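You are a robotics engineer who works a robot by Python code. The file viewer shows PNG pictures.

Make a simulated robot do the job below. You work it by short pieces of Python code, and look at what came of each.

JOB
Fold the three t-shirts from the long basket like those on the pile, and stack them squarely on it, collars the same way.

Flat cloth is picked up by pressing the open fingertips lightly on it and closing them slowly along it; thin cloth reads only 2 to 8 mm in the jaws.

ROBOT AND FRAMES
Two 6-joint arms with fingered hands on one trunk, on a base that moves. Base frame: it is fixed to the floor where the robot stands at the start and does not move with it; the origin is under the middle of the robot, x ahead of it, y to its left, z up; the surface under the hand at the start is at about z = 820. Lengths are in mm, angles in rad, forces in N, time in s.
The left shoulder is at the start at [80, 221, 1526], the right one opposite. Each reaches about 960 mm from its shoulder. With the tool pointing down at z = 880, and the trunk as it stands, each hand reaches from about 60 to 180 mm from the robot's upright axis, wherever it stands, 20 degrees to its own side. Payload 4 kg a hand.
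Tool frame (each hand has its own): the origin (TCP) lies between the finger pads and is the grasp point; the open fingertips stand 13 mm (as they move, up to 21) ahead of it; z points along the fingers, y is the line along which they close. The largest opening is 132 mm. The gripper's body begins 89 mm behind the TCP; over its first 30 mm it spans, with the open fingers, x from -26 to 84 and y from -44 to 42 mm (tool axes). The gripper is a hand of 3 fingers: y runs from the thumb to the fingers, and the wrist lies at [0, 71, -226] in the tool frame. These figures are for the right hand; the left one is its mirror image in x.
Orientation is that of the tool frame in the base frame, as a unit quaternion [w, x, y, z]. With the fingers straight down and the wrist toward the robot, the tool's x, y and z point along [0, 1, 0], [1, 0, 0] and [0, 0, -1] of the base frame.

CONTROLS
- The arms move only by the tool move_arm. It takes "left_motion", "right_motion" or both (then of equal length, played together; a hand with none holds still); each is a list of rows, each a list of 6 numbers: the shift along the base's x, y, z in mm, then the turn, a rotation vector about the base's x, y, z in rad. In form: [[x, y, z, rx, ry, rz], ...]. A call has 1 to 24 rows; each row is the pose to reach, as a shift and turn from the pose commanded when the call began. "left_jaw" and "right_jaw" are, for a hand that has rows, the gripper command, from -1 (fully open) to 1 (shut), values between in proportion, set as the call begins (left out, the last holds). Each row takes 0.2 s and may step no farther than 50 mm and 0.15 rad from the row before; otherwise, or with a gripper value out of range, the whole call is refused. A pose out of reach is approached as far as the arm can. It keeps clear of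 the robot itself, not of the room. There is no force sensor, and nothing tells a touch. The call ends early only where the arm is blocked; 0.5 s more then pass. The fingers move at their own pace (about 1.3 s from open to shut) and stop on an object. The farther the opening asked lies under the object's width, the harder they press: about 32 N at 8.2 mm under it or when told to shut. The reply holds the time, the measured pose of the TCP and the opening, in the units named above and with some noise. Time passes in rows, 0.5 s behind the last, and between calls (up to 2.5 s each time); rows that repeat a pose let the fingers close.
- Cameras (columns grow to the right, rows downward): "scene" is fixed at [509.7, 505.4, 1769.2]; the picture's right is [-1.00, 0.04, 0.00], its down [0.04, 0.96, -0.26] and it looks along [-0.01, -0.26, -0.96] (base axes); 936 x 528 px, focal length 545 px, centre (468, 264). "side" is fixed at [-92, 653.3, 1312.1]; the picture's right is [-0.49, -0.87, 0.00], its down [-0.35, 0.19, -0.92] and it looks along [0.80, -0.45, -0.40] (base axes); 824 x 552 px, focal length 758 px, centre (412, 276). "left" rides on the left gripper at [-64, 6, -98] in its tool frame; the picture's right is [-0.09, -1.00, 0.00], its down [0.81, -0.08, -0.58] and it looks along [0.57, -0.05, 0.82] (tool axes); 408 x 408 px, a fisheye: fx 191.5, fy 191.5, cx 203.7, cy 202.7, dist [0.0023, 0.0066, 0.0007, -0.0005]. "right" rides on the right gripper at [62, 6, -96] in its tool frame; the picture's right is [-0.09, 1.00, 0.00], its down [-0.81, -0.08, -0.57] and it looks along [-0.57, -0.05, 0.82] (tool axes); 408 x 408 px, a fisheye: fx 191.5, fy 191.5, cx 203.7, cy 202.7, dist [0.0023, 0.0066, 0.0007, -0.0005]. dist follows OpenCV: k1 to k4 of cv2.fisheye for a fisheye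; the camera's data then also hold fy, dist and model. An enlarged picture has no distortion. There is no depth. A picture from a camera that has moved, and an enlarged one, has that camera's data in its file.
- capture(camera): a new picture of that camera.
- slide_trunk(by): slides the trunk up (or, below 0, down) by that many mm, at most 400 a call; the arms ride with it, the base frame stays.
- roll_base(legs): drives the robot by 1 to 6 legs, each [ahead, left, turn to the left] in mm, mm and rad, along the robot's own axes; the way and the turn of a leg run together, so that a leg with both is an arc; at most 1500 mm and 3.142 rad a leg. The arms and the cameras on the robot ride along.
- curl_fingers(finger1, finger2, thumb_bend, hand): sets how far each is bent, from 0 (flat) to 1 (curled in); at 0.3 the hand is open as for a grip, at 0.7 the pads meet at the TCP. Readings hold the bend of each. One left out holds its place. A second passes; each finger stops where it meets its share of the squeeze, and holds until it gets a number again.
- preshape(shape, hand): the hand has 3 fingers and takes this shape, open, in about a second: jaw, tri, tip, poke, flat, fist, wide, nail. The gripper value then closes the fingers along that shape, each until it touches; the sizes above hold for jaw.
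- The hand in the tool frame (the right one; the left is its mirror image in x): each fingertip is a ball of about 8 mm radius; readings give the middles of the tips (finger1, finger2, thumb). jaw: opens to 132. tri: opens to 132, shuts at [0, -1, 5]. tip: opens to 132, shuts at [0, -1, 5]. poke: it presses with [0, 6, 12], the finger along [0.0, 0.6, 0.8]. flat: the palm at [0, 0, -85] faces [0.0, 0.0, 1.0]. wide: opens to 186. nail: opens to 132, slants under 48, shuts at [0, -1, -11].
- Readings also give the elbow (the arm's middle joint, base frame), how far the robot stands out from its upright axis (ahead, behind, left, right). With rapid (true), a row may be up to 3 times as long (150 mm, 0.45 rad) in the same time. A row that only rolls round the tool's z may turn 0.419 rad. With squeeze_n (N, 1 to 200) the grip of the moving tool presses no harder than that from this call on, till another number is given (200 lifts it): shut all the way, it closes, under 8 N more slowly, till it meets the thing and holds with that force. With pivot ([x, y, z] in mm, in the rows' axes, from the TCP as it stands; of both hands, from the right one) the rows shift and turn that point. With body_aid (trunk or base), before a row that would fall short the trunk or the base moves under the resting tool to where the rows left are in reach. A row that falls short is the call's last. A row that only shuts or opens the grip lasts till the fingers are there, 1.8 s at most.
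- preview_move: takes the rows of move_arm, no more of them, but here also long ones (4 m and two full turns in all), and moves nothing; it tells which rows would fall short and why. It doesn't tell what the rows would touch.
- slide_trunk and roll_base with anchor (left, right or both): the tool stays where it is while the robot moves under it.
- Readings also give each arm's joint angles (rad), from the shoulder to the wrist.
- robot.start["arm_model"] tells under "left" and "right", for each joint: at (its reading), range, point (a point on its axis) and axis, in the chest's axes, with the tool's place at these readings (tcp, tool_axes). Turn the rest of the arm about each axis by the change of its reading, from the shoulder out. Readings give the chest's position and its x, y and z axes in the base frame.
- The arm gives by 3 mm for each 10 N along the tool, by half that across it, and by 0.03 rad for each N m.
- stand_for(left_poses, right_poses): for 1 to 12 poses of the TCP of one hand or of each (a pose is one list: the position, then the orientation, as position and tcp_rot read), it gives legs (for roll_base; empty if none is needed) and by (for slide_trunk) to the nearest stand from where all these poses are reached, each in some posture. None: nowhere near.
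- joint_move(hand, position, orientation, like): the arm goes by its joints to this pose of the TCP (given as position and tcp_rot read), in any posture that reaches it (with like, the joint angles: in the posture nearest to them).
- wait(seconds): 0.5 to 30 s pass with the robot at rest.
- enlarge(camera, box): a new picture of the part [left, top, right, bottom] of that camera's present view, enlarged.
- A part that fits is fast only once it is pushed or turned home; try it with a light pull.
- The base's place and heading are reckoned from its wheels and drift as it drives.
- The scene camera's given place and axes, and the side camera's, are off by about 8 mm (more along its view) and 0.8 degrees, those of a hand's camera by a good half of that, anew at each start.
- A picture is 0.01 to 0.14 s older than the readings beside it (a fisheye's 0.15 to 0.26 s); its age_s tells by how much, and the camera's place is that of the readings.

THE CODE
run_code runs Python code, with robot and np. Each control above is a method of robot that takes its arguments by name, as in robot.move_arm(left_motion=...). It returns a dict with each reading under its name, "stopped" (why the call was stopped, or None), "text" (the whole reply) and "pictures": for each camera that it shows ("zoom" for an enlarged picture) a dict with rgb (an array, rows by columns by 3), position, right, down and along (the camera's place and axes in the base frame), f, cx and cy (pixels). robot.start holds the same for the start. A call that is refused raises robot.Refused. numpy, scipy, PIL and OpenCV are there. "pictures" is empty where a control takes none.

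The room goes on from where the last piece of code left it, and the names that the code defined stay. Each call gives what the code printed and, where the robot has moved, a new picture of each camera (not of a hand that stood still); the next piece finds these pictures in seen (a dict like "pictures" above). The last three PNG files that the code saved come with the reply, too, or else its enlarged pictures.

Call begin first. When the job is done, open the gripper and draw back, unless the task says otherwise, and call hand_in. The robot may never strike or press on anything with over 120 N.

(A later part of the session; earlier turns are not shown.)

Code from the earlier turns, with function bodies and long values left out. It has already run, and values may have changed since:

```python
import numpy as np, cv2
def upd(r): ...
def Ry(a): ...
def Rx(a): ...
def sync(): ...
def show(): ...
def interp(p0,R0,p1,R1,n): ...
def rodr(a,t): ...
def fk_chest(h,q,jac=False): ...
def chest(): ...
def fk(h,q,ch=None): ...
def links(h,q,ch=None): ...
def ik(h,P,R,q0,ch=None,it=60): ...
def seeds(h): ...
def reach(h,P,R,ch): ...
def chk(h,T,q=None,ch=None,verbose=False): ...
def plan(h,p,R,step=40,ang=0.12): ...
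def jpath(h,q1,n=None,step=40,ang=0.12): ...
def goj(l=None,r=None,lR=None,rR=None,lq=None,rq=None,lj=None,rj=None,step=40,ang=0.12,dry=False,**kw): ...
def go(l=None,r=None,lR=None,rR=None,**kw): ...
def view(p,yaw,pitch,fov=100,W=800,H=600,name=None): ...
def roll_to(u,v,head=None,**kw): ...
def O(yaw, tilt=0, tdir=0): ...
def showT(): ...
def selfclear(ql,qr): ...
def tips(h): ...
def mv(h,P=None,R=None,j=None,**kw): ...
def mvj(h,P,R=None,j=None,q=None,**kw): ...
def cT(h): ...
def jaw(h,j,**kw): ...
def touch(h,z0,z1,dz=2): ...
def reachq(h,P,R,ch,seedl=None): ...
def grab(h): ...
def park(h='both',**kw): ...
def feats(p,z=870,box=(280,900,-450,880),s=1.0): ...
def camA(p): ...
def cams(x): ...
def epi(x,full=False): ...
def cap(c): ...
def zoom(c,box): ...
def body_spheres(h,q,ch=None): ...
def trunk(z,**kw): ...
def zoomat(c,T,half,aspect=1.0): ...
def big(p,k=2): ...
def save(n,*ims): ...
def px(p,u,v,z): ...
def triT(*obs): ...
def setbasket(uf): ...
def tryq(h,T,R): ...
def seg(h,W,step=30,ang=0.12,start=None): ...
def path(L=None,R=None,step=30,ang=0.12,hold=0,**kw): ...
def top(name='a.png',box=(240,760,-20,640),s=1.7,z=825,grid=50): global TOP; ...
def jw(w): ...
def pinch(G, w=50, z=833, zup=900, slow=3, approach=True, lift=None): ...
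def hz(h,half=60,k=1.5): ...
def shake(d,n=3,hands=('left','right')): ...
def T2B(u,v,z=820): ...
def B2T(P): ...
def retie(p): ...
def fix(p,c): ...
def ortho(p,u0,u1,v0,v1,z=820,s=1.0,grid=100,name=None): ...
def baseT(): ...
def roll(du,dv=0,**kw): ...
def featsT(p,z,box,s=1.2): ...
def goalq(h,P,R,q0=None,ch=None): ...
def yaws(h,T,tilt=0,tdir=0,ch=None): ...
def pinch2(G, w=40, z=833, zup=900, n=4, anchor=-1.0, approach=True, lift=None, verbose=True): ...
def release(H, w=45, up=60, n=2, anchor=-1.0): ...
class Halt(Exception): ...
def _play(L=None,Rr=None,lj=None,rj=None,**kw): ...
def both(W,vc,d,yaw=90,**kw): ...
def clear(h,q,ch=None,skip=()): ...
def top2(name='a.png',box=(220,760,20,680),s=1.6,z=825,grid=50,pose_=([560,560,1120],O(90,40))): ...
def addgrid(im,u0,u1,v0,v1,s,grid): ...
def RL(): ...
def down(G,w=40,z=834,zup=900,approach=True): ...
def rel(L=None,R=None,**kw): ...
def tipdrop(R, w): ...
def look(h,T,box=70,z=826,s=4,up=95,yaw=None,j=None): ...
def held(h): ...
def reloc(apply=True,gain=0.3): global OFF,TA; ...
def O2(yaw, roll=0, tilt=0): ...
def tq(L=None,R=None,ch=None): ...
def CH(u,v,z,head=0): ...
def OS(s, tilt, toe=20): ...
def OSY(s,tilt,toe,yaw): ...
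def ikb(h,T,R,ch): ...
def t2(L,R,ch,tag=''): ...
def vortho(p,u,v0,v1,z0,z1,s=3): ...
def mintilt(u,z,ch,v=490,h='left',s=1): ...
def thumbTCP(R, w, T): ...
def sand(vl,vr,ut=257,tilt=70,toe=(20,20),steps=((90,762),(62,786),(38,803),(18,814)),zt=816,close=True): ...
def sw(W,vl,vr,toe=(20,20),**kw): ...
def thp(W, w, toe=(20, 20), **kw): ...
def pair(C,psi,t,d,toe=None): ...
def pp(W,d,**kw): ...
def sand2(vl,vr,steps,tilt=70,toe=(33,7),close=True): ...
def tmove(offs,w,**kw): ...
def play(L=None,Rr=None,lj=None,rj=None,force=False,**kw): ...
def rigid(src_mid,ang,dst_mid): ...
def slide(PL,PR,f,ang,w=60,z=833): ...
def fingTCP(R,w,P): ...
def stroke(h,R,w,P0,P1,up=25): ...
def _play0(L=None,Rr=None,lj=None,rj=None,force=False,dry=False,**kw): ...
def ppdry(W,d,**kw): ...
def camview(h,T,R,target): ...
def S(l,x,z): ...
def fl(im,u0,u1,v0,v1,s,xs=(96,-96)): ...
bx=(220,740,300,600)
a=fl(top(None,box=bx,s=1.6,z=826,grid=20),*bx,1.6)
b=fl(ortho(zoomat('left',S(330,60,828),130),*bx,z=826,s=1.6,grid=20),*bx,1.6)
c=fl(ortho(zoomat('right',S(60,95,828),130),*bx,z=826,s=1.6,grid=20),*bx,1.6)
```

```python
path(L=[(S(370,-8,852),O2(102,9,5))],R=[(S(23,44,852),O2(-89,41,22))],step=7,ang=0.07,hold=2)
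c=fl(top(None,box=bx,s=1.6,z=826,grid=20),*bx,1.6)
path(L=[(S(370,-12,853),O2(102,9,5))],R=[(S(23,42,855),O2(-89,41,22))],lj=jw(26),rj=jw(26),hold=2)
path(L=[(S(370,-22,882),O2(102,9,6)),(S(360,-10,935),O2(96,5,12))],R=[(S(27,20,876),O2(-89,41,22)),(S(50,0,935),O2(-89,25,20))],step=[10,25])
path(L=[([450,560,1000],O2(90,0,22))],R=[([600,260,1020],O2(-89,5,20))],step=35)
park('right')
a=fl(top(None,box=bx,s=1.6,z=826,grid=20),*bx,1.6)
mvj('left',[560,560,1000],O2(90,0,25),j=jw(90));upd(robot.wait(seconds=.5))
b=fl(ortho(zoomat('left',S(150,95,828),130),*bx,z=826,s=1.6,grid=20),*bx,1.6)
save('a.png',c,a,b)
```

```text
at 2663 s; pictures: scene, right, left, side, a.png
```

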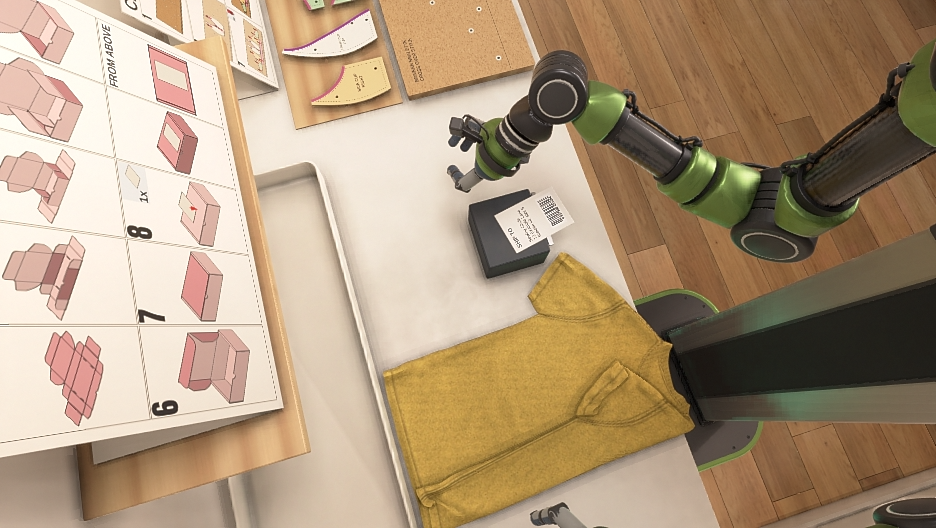

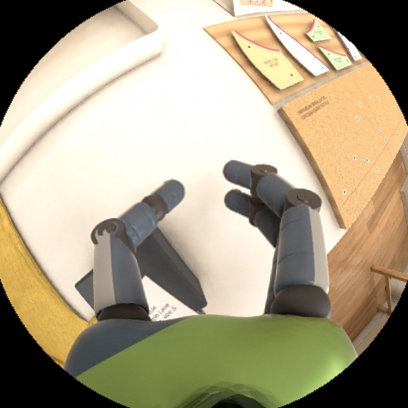

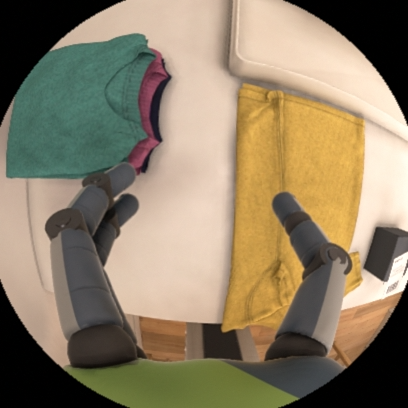

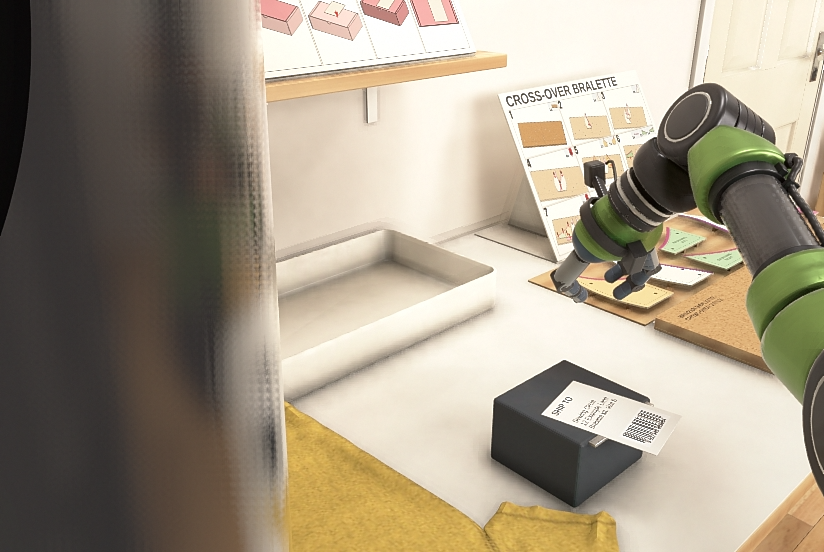

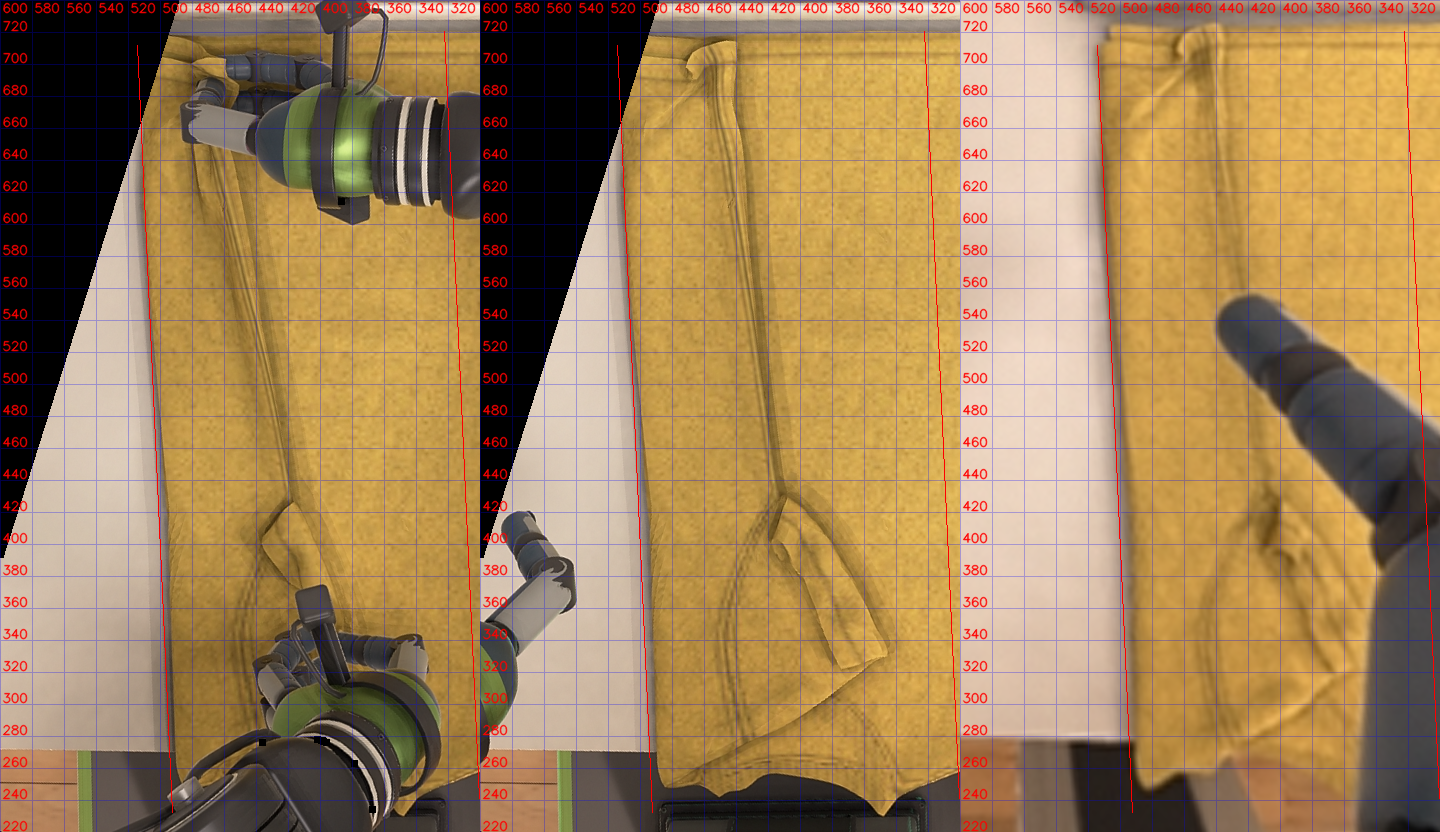

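```python
save('a.png',zoomat('scene',[370,400,832],40)['rgb'][:,150:790],zoomat('scene',[690,460,830],30)['rgb'][:,150:790])
```

```text
at 2663 s; pictures: a.png
```

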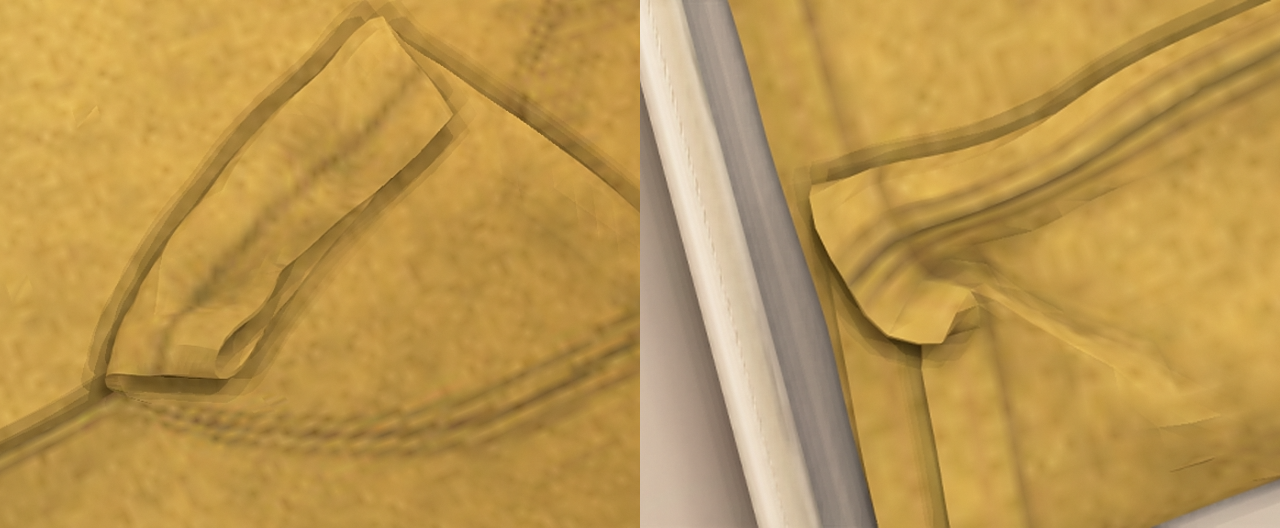

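```python
mvj('left',[480,620,1000],O2(90,0,22),j=jw(40))
mvj('right',[520,220,1020],O(-90,20),j=jw(44))
mvj('right',[400,400,940],O2(-70,15,8))
stroke('right',O2(-65,20,0),44,[345,404,839],[375,345,839])
path(R=[([480,380,930],O2(-80,20,5))],step=30)
stroke('right',O2(-88,22,5),44,[690,482,837],[692,432,837])
rel(None,[-40,-90,80],step=30,hold=1);park('right')
save('a.png',fl(top(None,box=(220,740,100,560),s=1.7,z=826,grid=20),220,740,100,560,1.7))
```

```text
[[356.0, 409.9, 840.5], [334.7, 401.4, 837.4], [319.3, 457.8, 858.1]]
[[385.2, 350.0, 839.9], [364.0, 341.4, 836.8], [348.5, 397.8, 857.5]]
[[702.9, 482.9, 840.6], [679.9, 482.8, 838.6], [687.0, 539.6, 862.5]]
[[704.4, 432.0, 841.2], [681.4, 432.0, 839.1], [688.7, 488.8, 863.0]]
at 2689 s; pictures: scene, right, left, side, a.png
```

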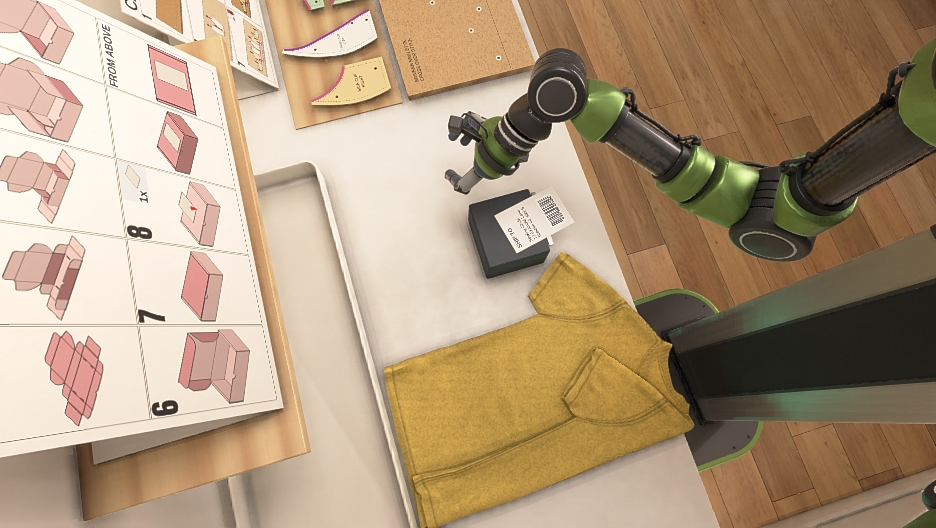

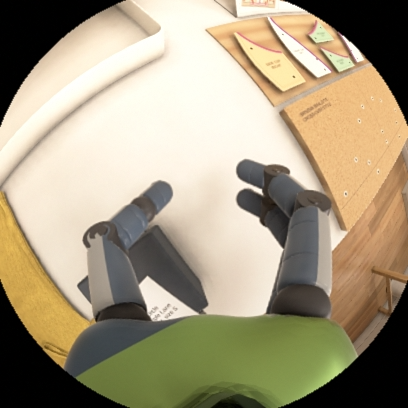

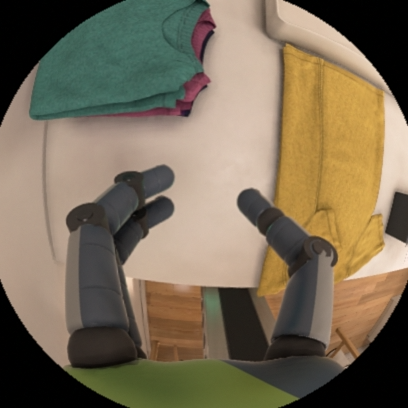

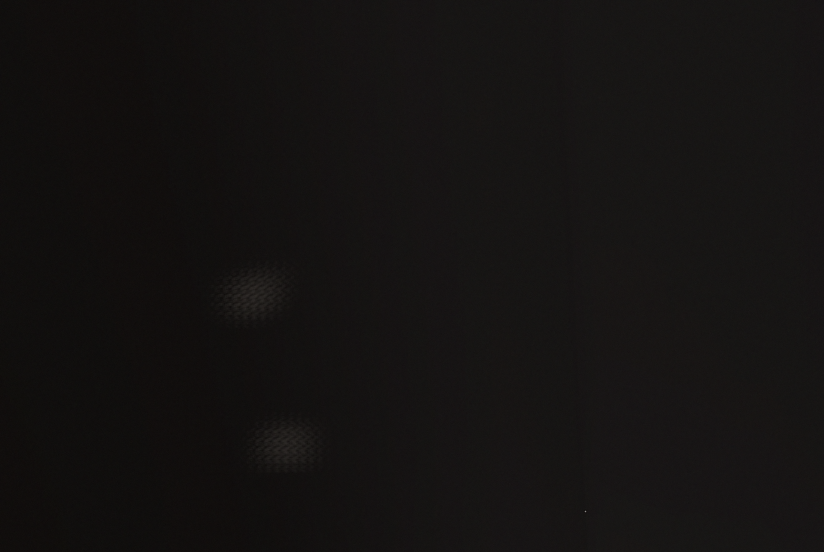

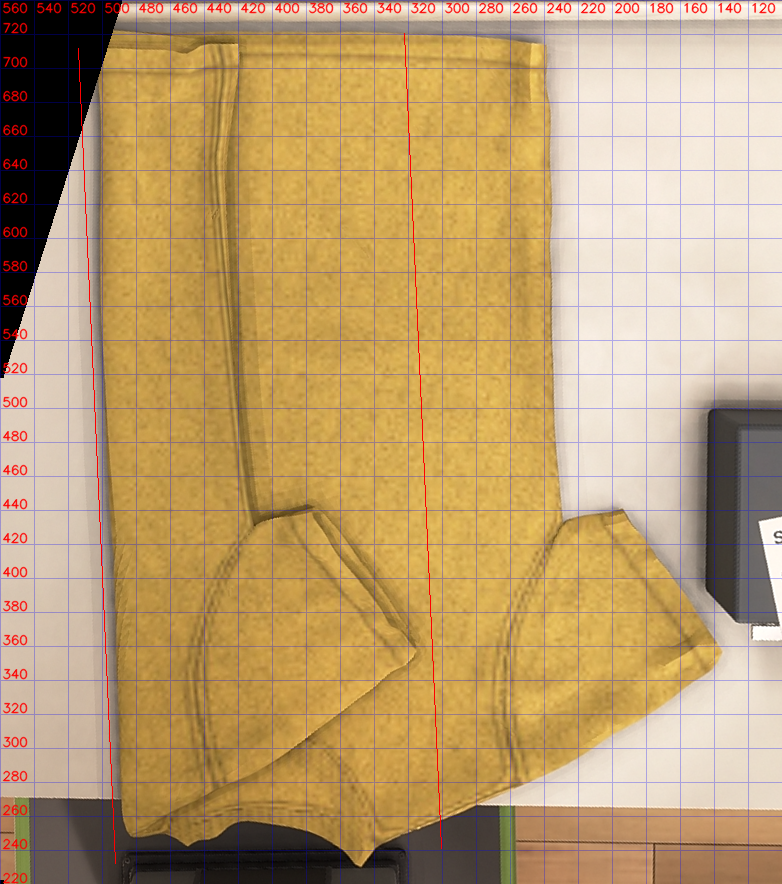

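```python
f=rigid(np.array([480.,406.]),-1.6,np.array([478.,481.]))
PL=(385,415);PR=(625,420);print(f(PL),f(PR))
mvj('right',[540,220,1020],O(-90,20))
mvj('left',[420,470,950],O(90,14))
down({'left':(*PL,O(91.6,0)),'right':(*PR,O(-88.4,0))},w=100,z=835.5,zup=890)
path(L=[([*f(PL),835.5],O(90,0))],R=[([*f(PR),835.5],O(-90,0))],step=7,ang=0.03,hold=1)
rel([0,0,55],[0,0,55],step=25)
path(L=[([470,600,980],O2(90,0,20))],R=[([590,300,1020],O2(-89,5,20))],step=35,lj=jw(32),rj=jw(34))
park('right')
top2('a.png',box=(220,740,160,640),s=1.8,z=826,grid=20,pose_=([520,620,1100],O(90,38)))
```

```text
[383.29 492.65] [623.33 490.95]
left down [384.1 415.3 837.2] tipz [824.2 824.1 825. ]
right down [625.4 417.9 839.6] tipz [824.6 826.7 827.1]
at 2707 s; pictures: scene, right, left, side, a.png
```

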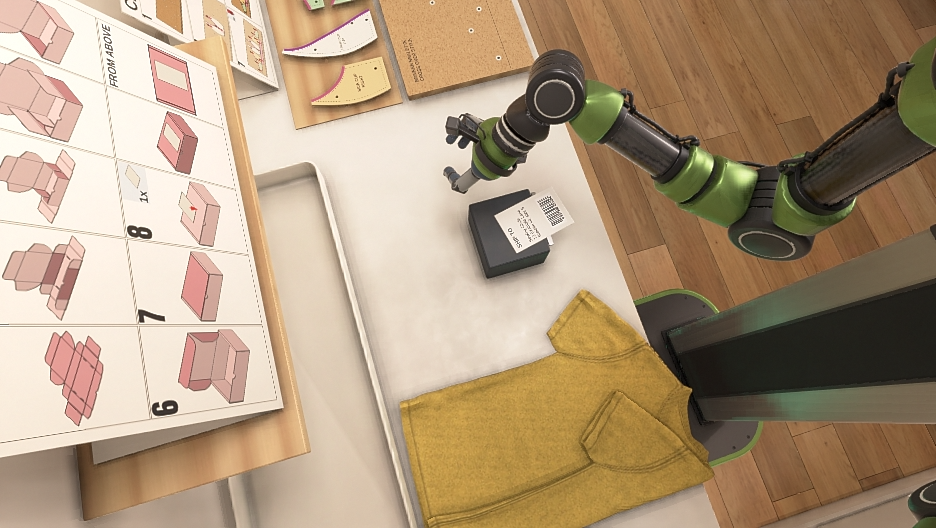

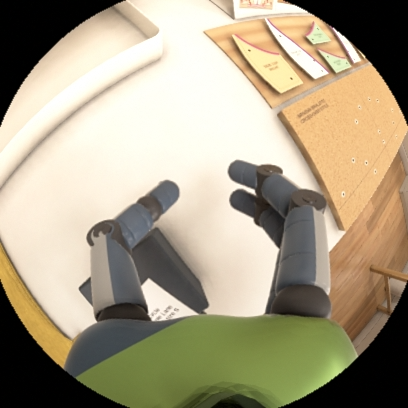

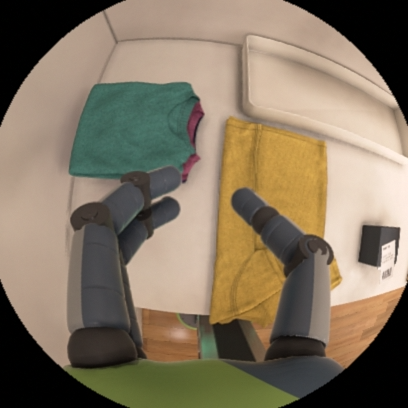

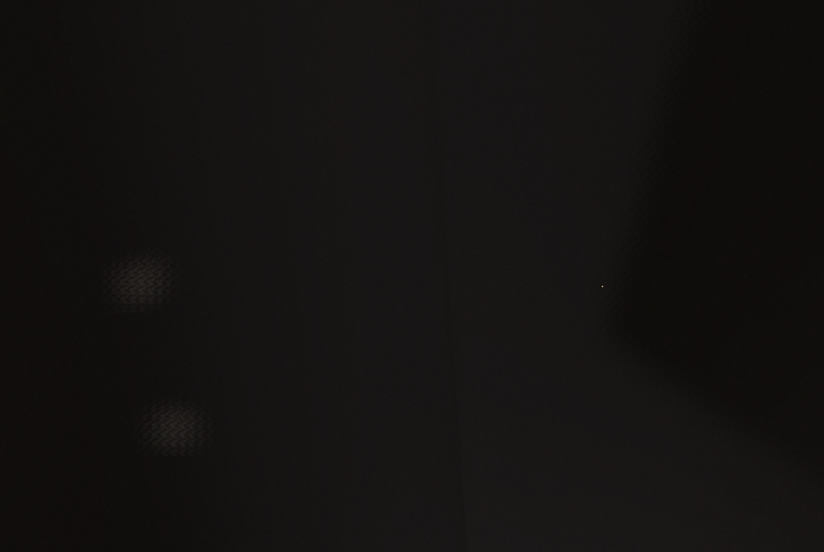

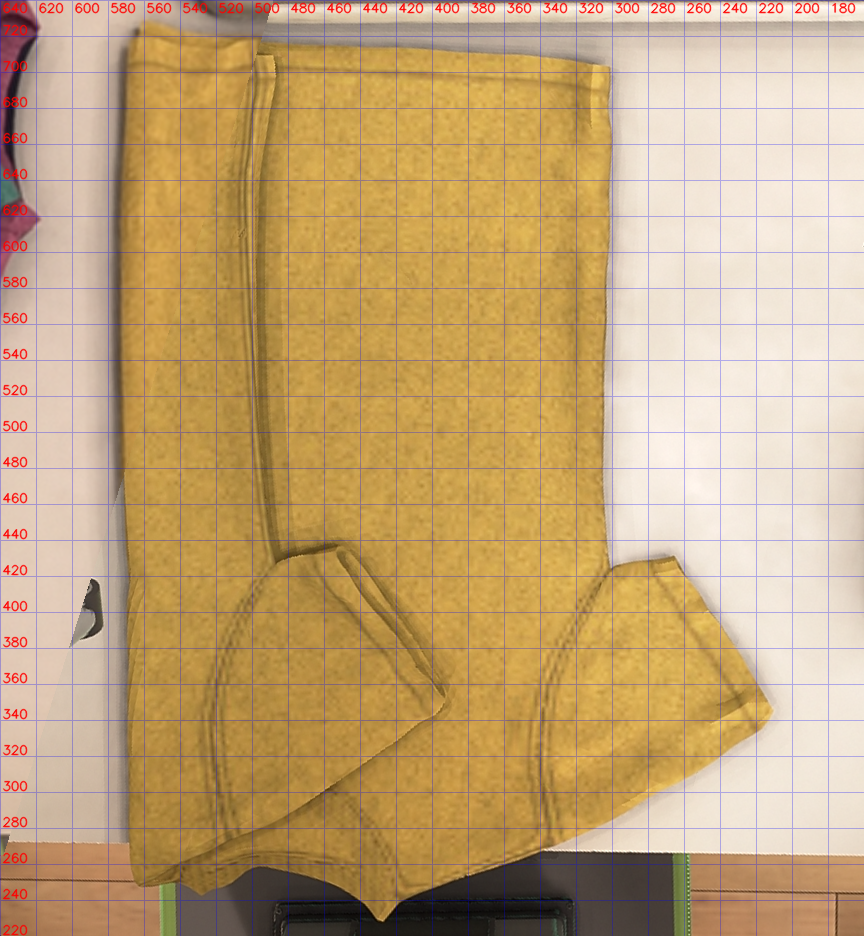

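```python
SH=dict(H=np.array([707.,476.]),th=-0.3)
tq((S(26,-158,834),O2(90,0,5)),([363,242,834],O2(-66,0,3)))
tq((S(24,-92,868),O2(90,-25,17)),(S(352,-96,915),O2(-90,-8,9)))
tq((S(24,-44,853),O2(90,-41,22)),(S(352,8,853),O2(-102,-9,5)))
mvj('left',S(26,-158,900),O2(90,0,5),j=jw(32),step=45,ang=.14)
mvj('right',[450,230,1000],O(-80,22),j=jw(34))
mvj('right',[363,246,900],O2(-68,0,8))
path(L=[(S(26,-158,865),O2(90,0,5))],R=[([363,242,865],O2(-66,0,3))],step=20,hold=2)
p=zoomat('left',S(26,-165,824),90);a=ortho(p,620,760,240,400,z=824,s=4,grid=20)
p=zoomat('right',[370,240,826],100);b=ortho(p,290,450,170,330,z=826,s=4,grid=20);save('a.png',a,b);showT()
print(np.round(tips('left'),1),np.round(tips('right'),1))
```

```text
left [680.2, 318.1, 834] e0.000 m0.50 [-0.49, 0.71, 0.0, 0.53, 0.73, -0.95, 1.67] (31, 'cam', 'bk_f')  right [363, 242, 834] e0.000 m0.12 [0.19, -0.39, 0.0, 1.95, 0.6, -1.89, 1.06] (20, 'knuckle', 'printer') self (165, 'box', 'cam')
  left [682.5, 384.1, 868] e0.000 m0.84 [-0.25, 0.37, 0.0, 1.03, 1.19, -1.17, 1.24] (33, 'tip', 'bk_f')  right [354.5, 381.8, 915] e0.000 m0.33 [-0.62, -0.46, 0.0, 2.24, 0.37, -1.34, 2.16] (130, 'fing', 'table') self (108, 'fore', 'palm')
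  left [682.8, 432.1, 853] e0.001 m0.60 [-0.07, 0.46, 0.0, 0.68, 1.49, -1.41, 0.77] (29, 'tip', 'bk_f')  right [355.0, 485.8, 853] e0.000 m0.35 [-0.93, -0.24, 0.0, 1.91, 0.15, -1.11, 2.66] (68, 'fing', 'table') self (58, 'elbow', 'wrist')
left T [676.7, 319.2, 865.2] w 31.7 j [-0.5, 0.61, 0.0, 0.83, 0.64, -1.09, 1.82]
right T [363.9, 242.0, 867.3] w 35.0 j [0.2, -0.41, 0.0, 2.07, 0.63, -1.97, 1.1]
baseT [ 67.4 438.7] 0.214 chestz 1463.0 t 2714.8
[[689.3 342.8 861.3]
 [665.8 343.4 859. ]
 [677.6 293.5 861.6]] [[385.6 224.8 863.1]
 [363.1 214.2 861.5]
 [354.  265.9 862.5]]
at 2715 s; pictures: scene, right, left, side, a.png
```

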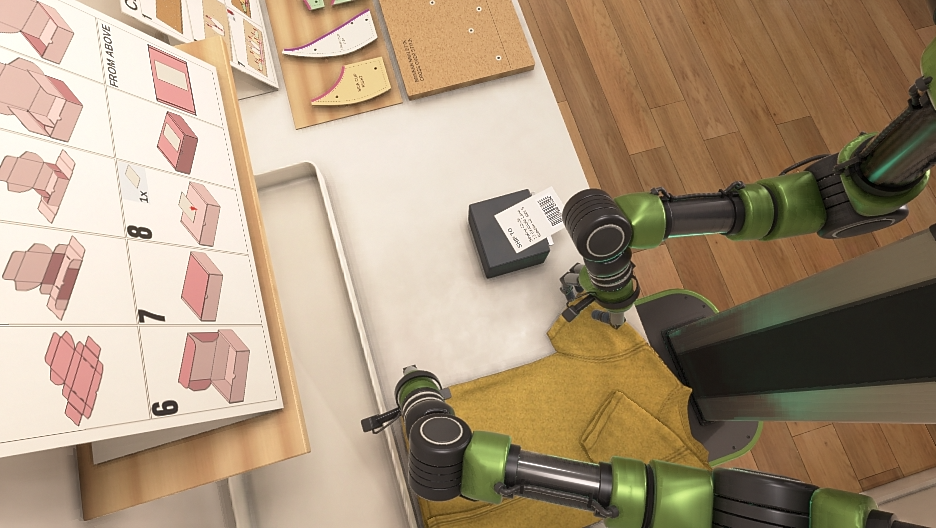

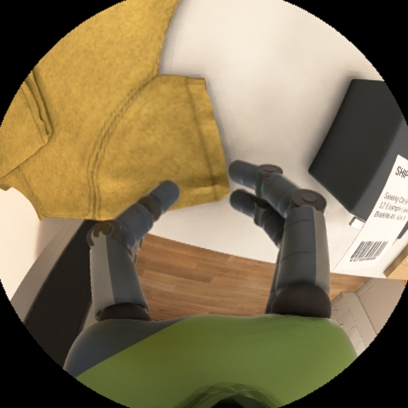

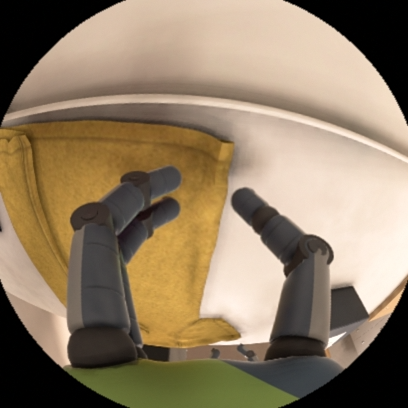

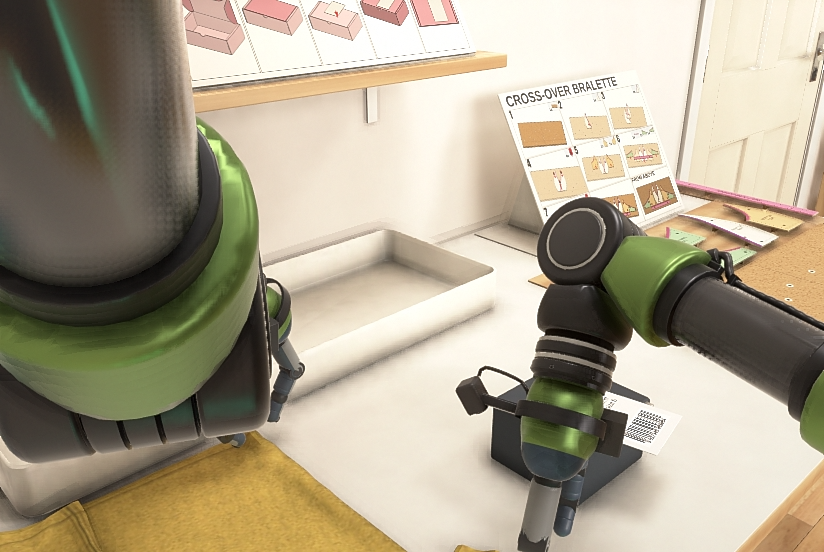

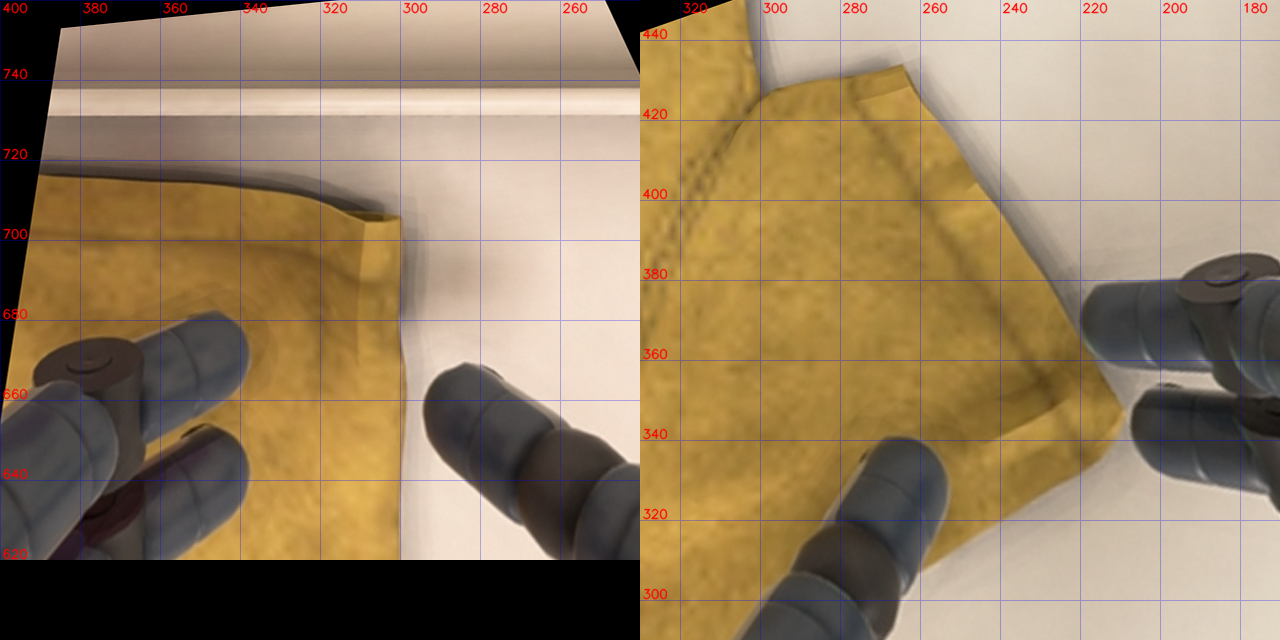

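```python
pinch2({'left':(*S(24,-159,0)[:2],O2(90,0,5)),'right':(365,239,O2(-66,0,3))},w={'left':32,'right':34},z={'left':833.5,'right':833.5},anchor={'left':1,'right':-1},approach=False)
print(held('left'),held('right'))
path(L=[(S(24,-132,847),O2(90,-4,7))],R=[(S(350,-210,852),O2(-68,0,5))],step=8,hold=1)
print(held('left'),held('right'))
save('a.png',big(zoom('left',[110,80,320,290]),2),big(zoom('right',[100,80,310,290]),2))
```

```text
left down [682.6 316.7 835.3] tipz [823.4 821.7 823.7]
right down [363.7 240.9 835.6] tipz [823.4 821.6 822.9]
left w 7.2 [[-12.3, 6.3, 2.8], [11.9, 6.0, 2.8], [-0.1, -5.0, 0.1]] at [682. 333. 834.]
right w 6.7 [[12.5, 6.2, 2.5], [-11.9, 6.2, 3.2], [0.2, -5.7, -0.4]] at [358. 255. 834.]
11.3 11.9
11.3 11.9
at 2723 s; pictures: scene, right, left, side, a.png
```

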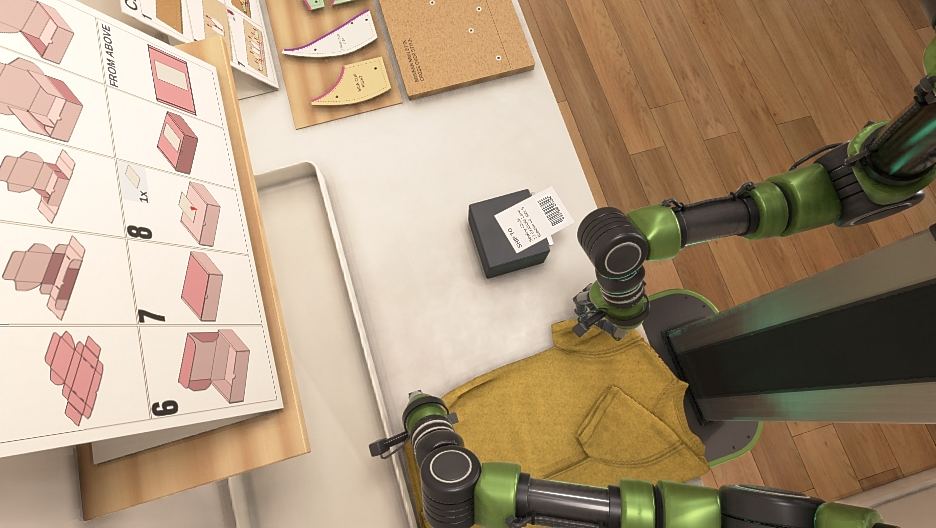

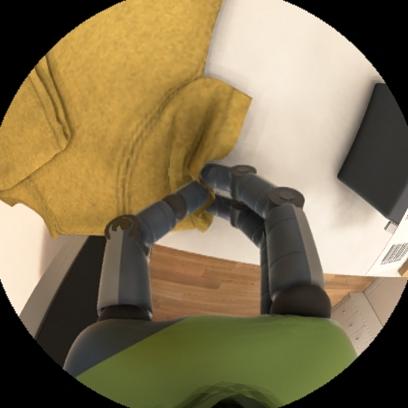

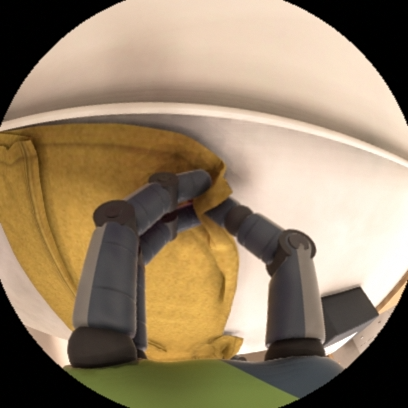

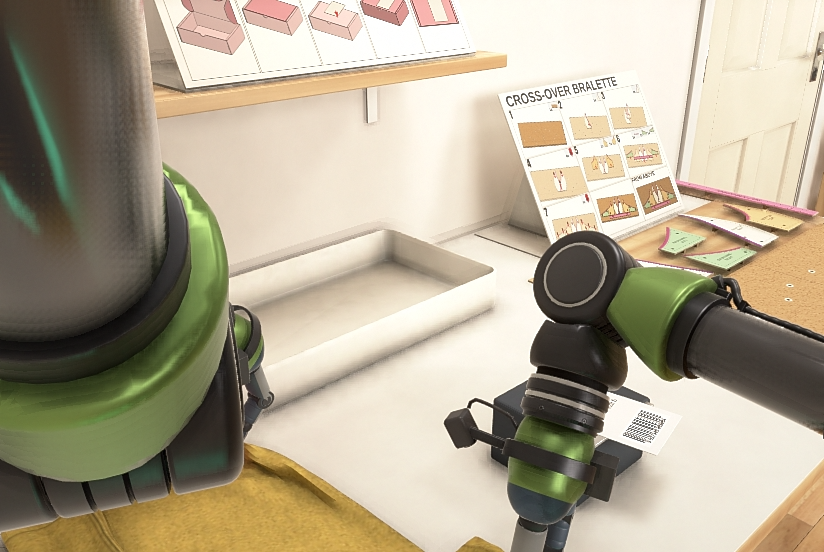

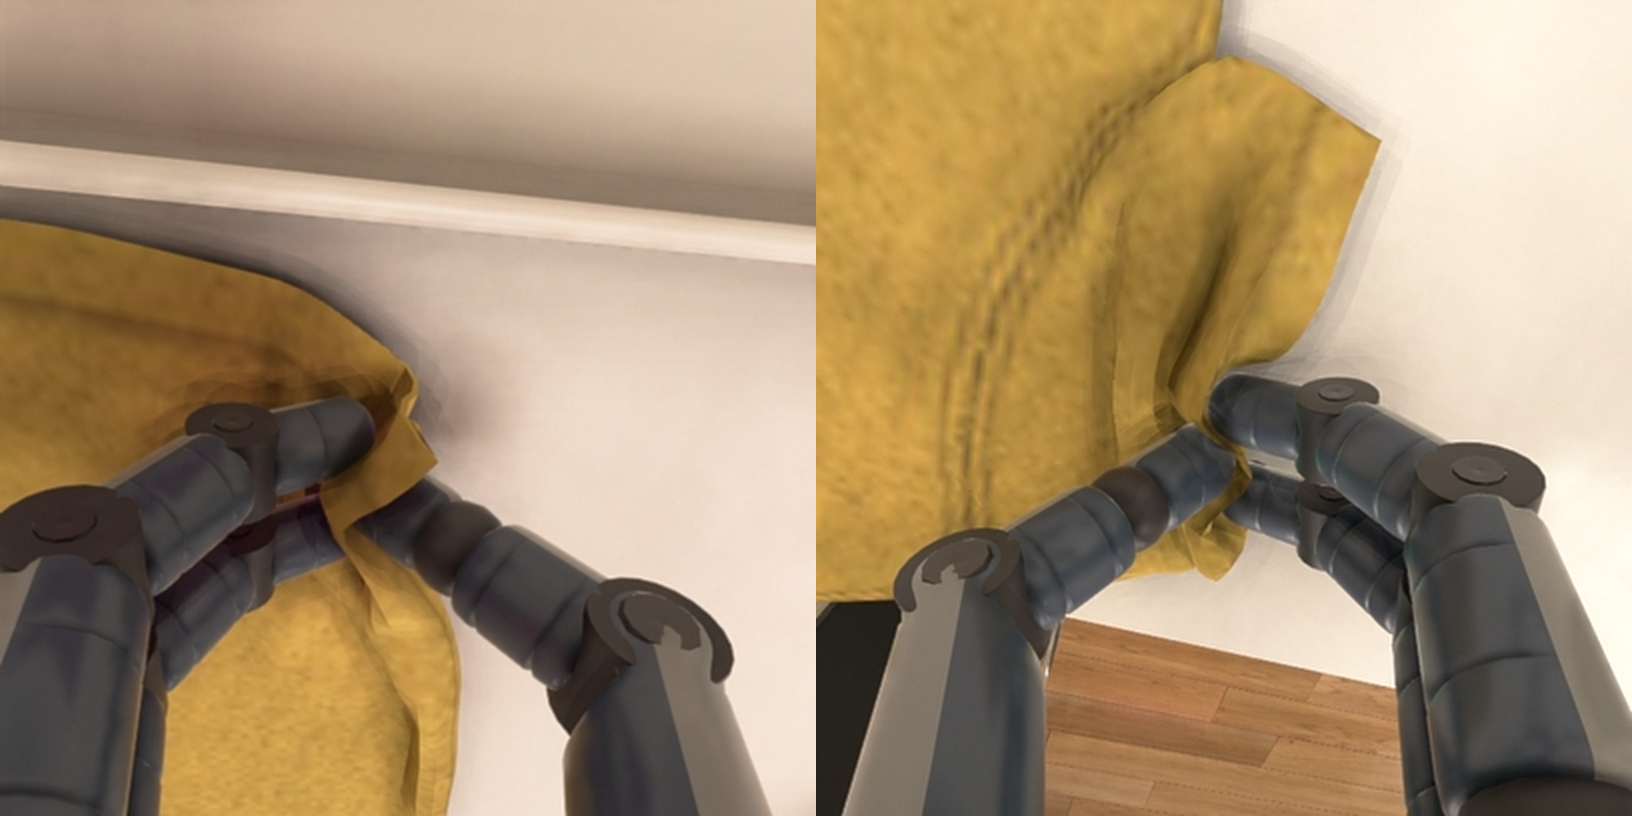

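```python
SH=dict(H=np.array([708.,469.]),th=-0.3)
path(L=[(S(24,-116,856),O2(90,-10,9)),(S(24,-104,864),O2(90,-18,13)),(S(24,-92,868),O2(90,-25,17)),(S(24,-78,866),O2(90,-32,20)),(S(24,-64,861),O2(90,-38,22)),(S(24,-54,855),O2(90,-41,22))],
     R=[(S(352,-175,886),O2(-76,-2,8)),(S(353,-134,910),O2(-84,-5,9)),(S(354,-94,917),O2(-90,-8,9)),(S(354,-50,907),O2(-96,-9,8)),(S(354,-14,886),O2(-100,-9,6)),(S(354,4,862),O2(-102,-9,5))],step=12,ang=0.07,hold=2)
print(held('left'),held('right'));showT()
bx=(220,740,300,600)
a=fl(top(None,box=bx,s=1.6,z=826,grid=20),*bx,1.6,xs=(94,-98))
b=fl(ortho(zoomat('right',S(330,-60,828),130),*bx,z=826,s=1.6,grid=20),*bx,1.6,xs=(94,-98))
c=fl(ortho(zoomat('left',S(60,-95,828),130),*bx,z=826,s=1.6,grid=20),*bx,1.6,xs=(94,-98))
save('a.png',a,b,c)
```

```text
10.7 10.8
left T [683.1, 414.5, 855.9] w 7.0 j [-0.1, 0.43, 0.0, 0.74, 1.5, -1.37, 0.8]
right T [353.0, 475.4, 862.4] w 6.4 j [-0.92, -0.28, 0.0, 1.97, 0.15, -1.13, 2.65]
baseT [ 67.4 438.7] 0.214 chestz 1462.5 t 2728.9
at 2730 s; pictures: scene, right, left, side, a.png
```

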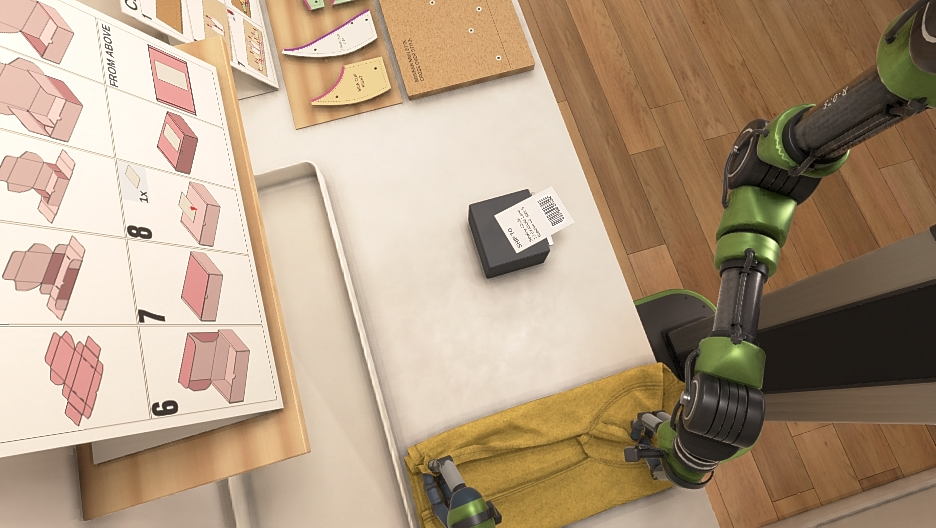

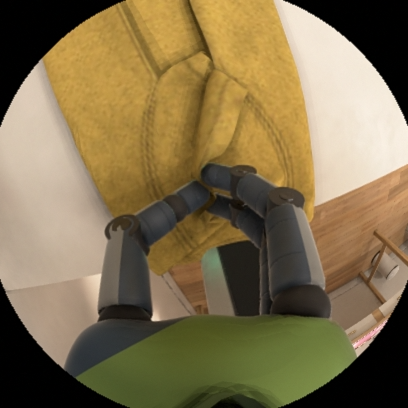

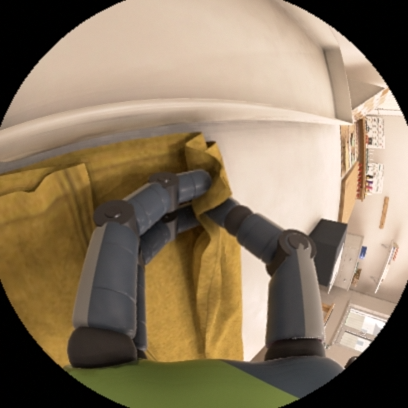

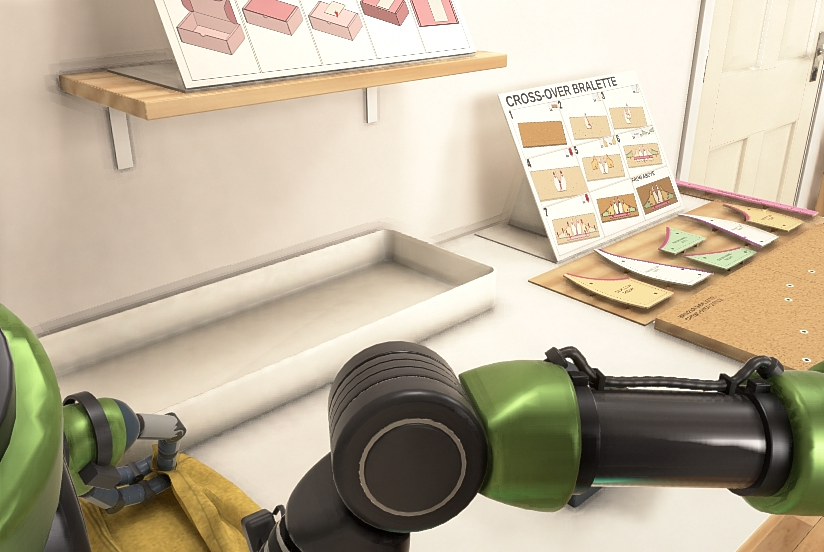

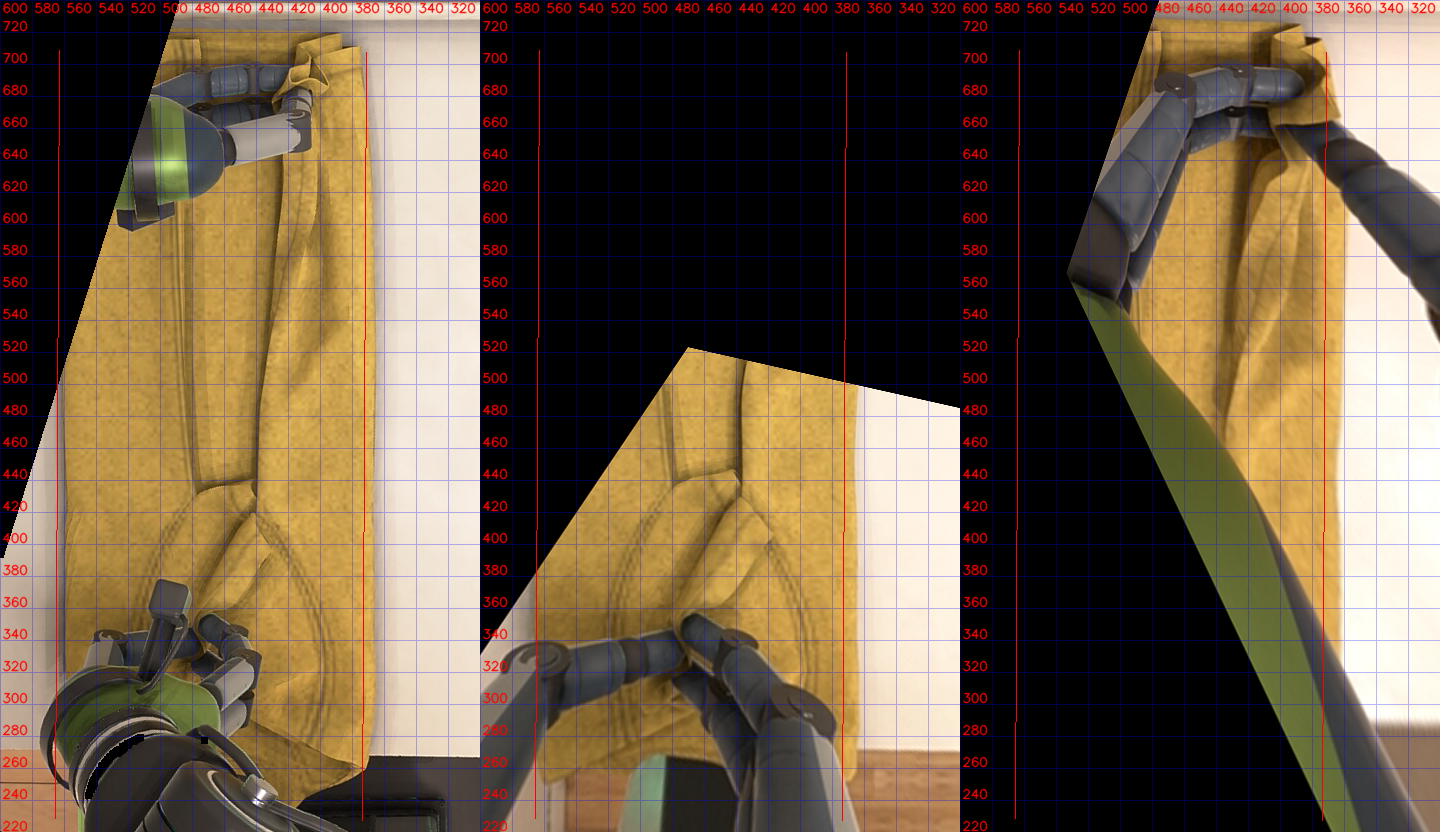

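```python
path(L=[(S(24,-50,852),O2(90,-41,22))],R=[(S(354,10,856),O2(-102,-9,5))],step=7,ang=0.07,hold=1)
path(L=[(S(24,-48,855),O2(90,-41,22))],R=[(S(354,14,857),O2(-102,-9,5))],lj=jw(26),rj=jw(26),hold=2)
path(L=[(S(27,-24,876),O2(90,-41,22)),(S(50,0,935),O2(90,-25,20))],R=[(S(354,24,884),O2(-102,-9,6)),(S(345,10,935),O2(-96,-5,12))],step=[10,25])
path(L=[([580,620,1020],O2(90,-5,22))],R=[([480,260,1000],O2(-89,0,22))],step=35)
park('right')
save('a.png',fl(top(None,box=bx,s=2,z=826,grid=20),*bx,2,xs=(94,-98)),zoomat('scene',[370,470,834],42)['rgb'][:,150:790])
```

```text
at 2741 s; pictures: scene, right, left, side, a.png
```

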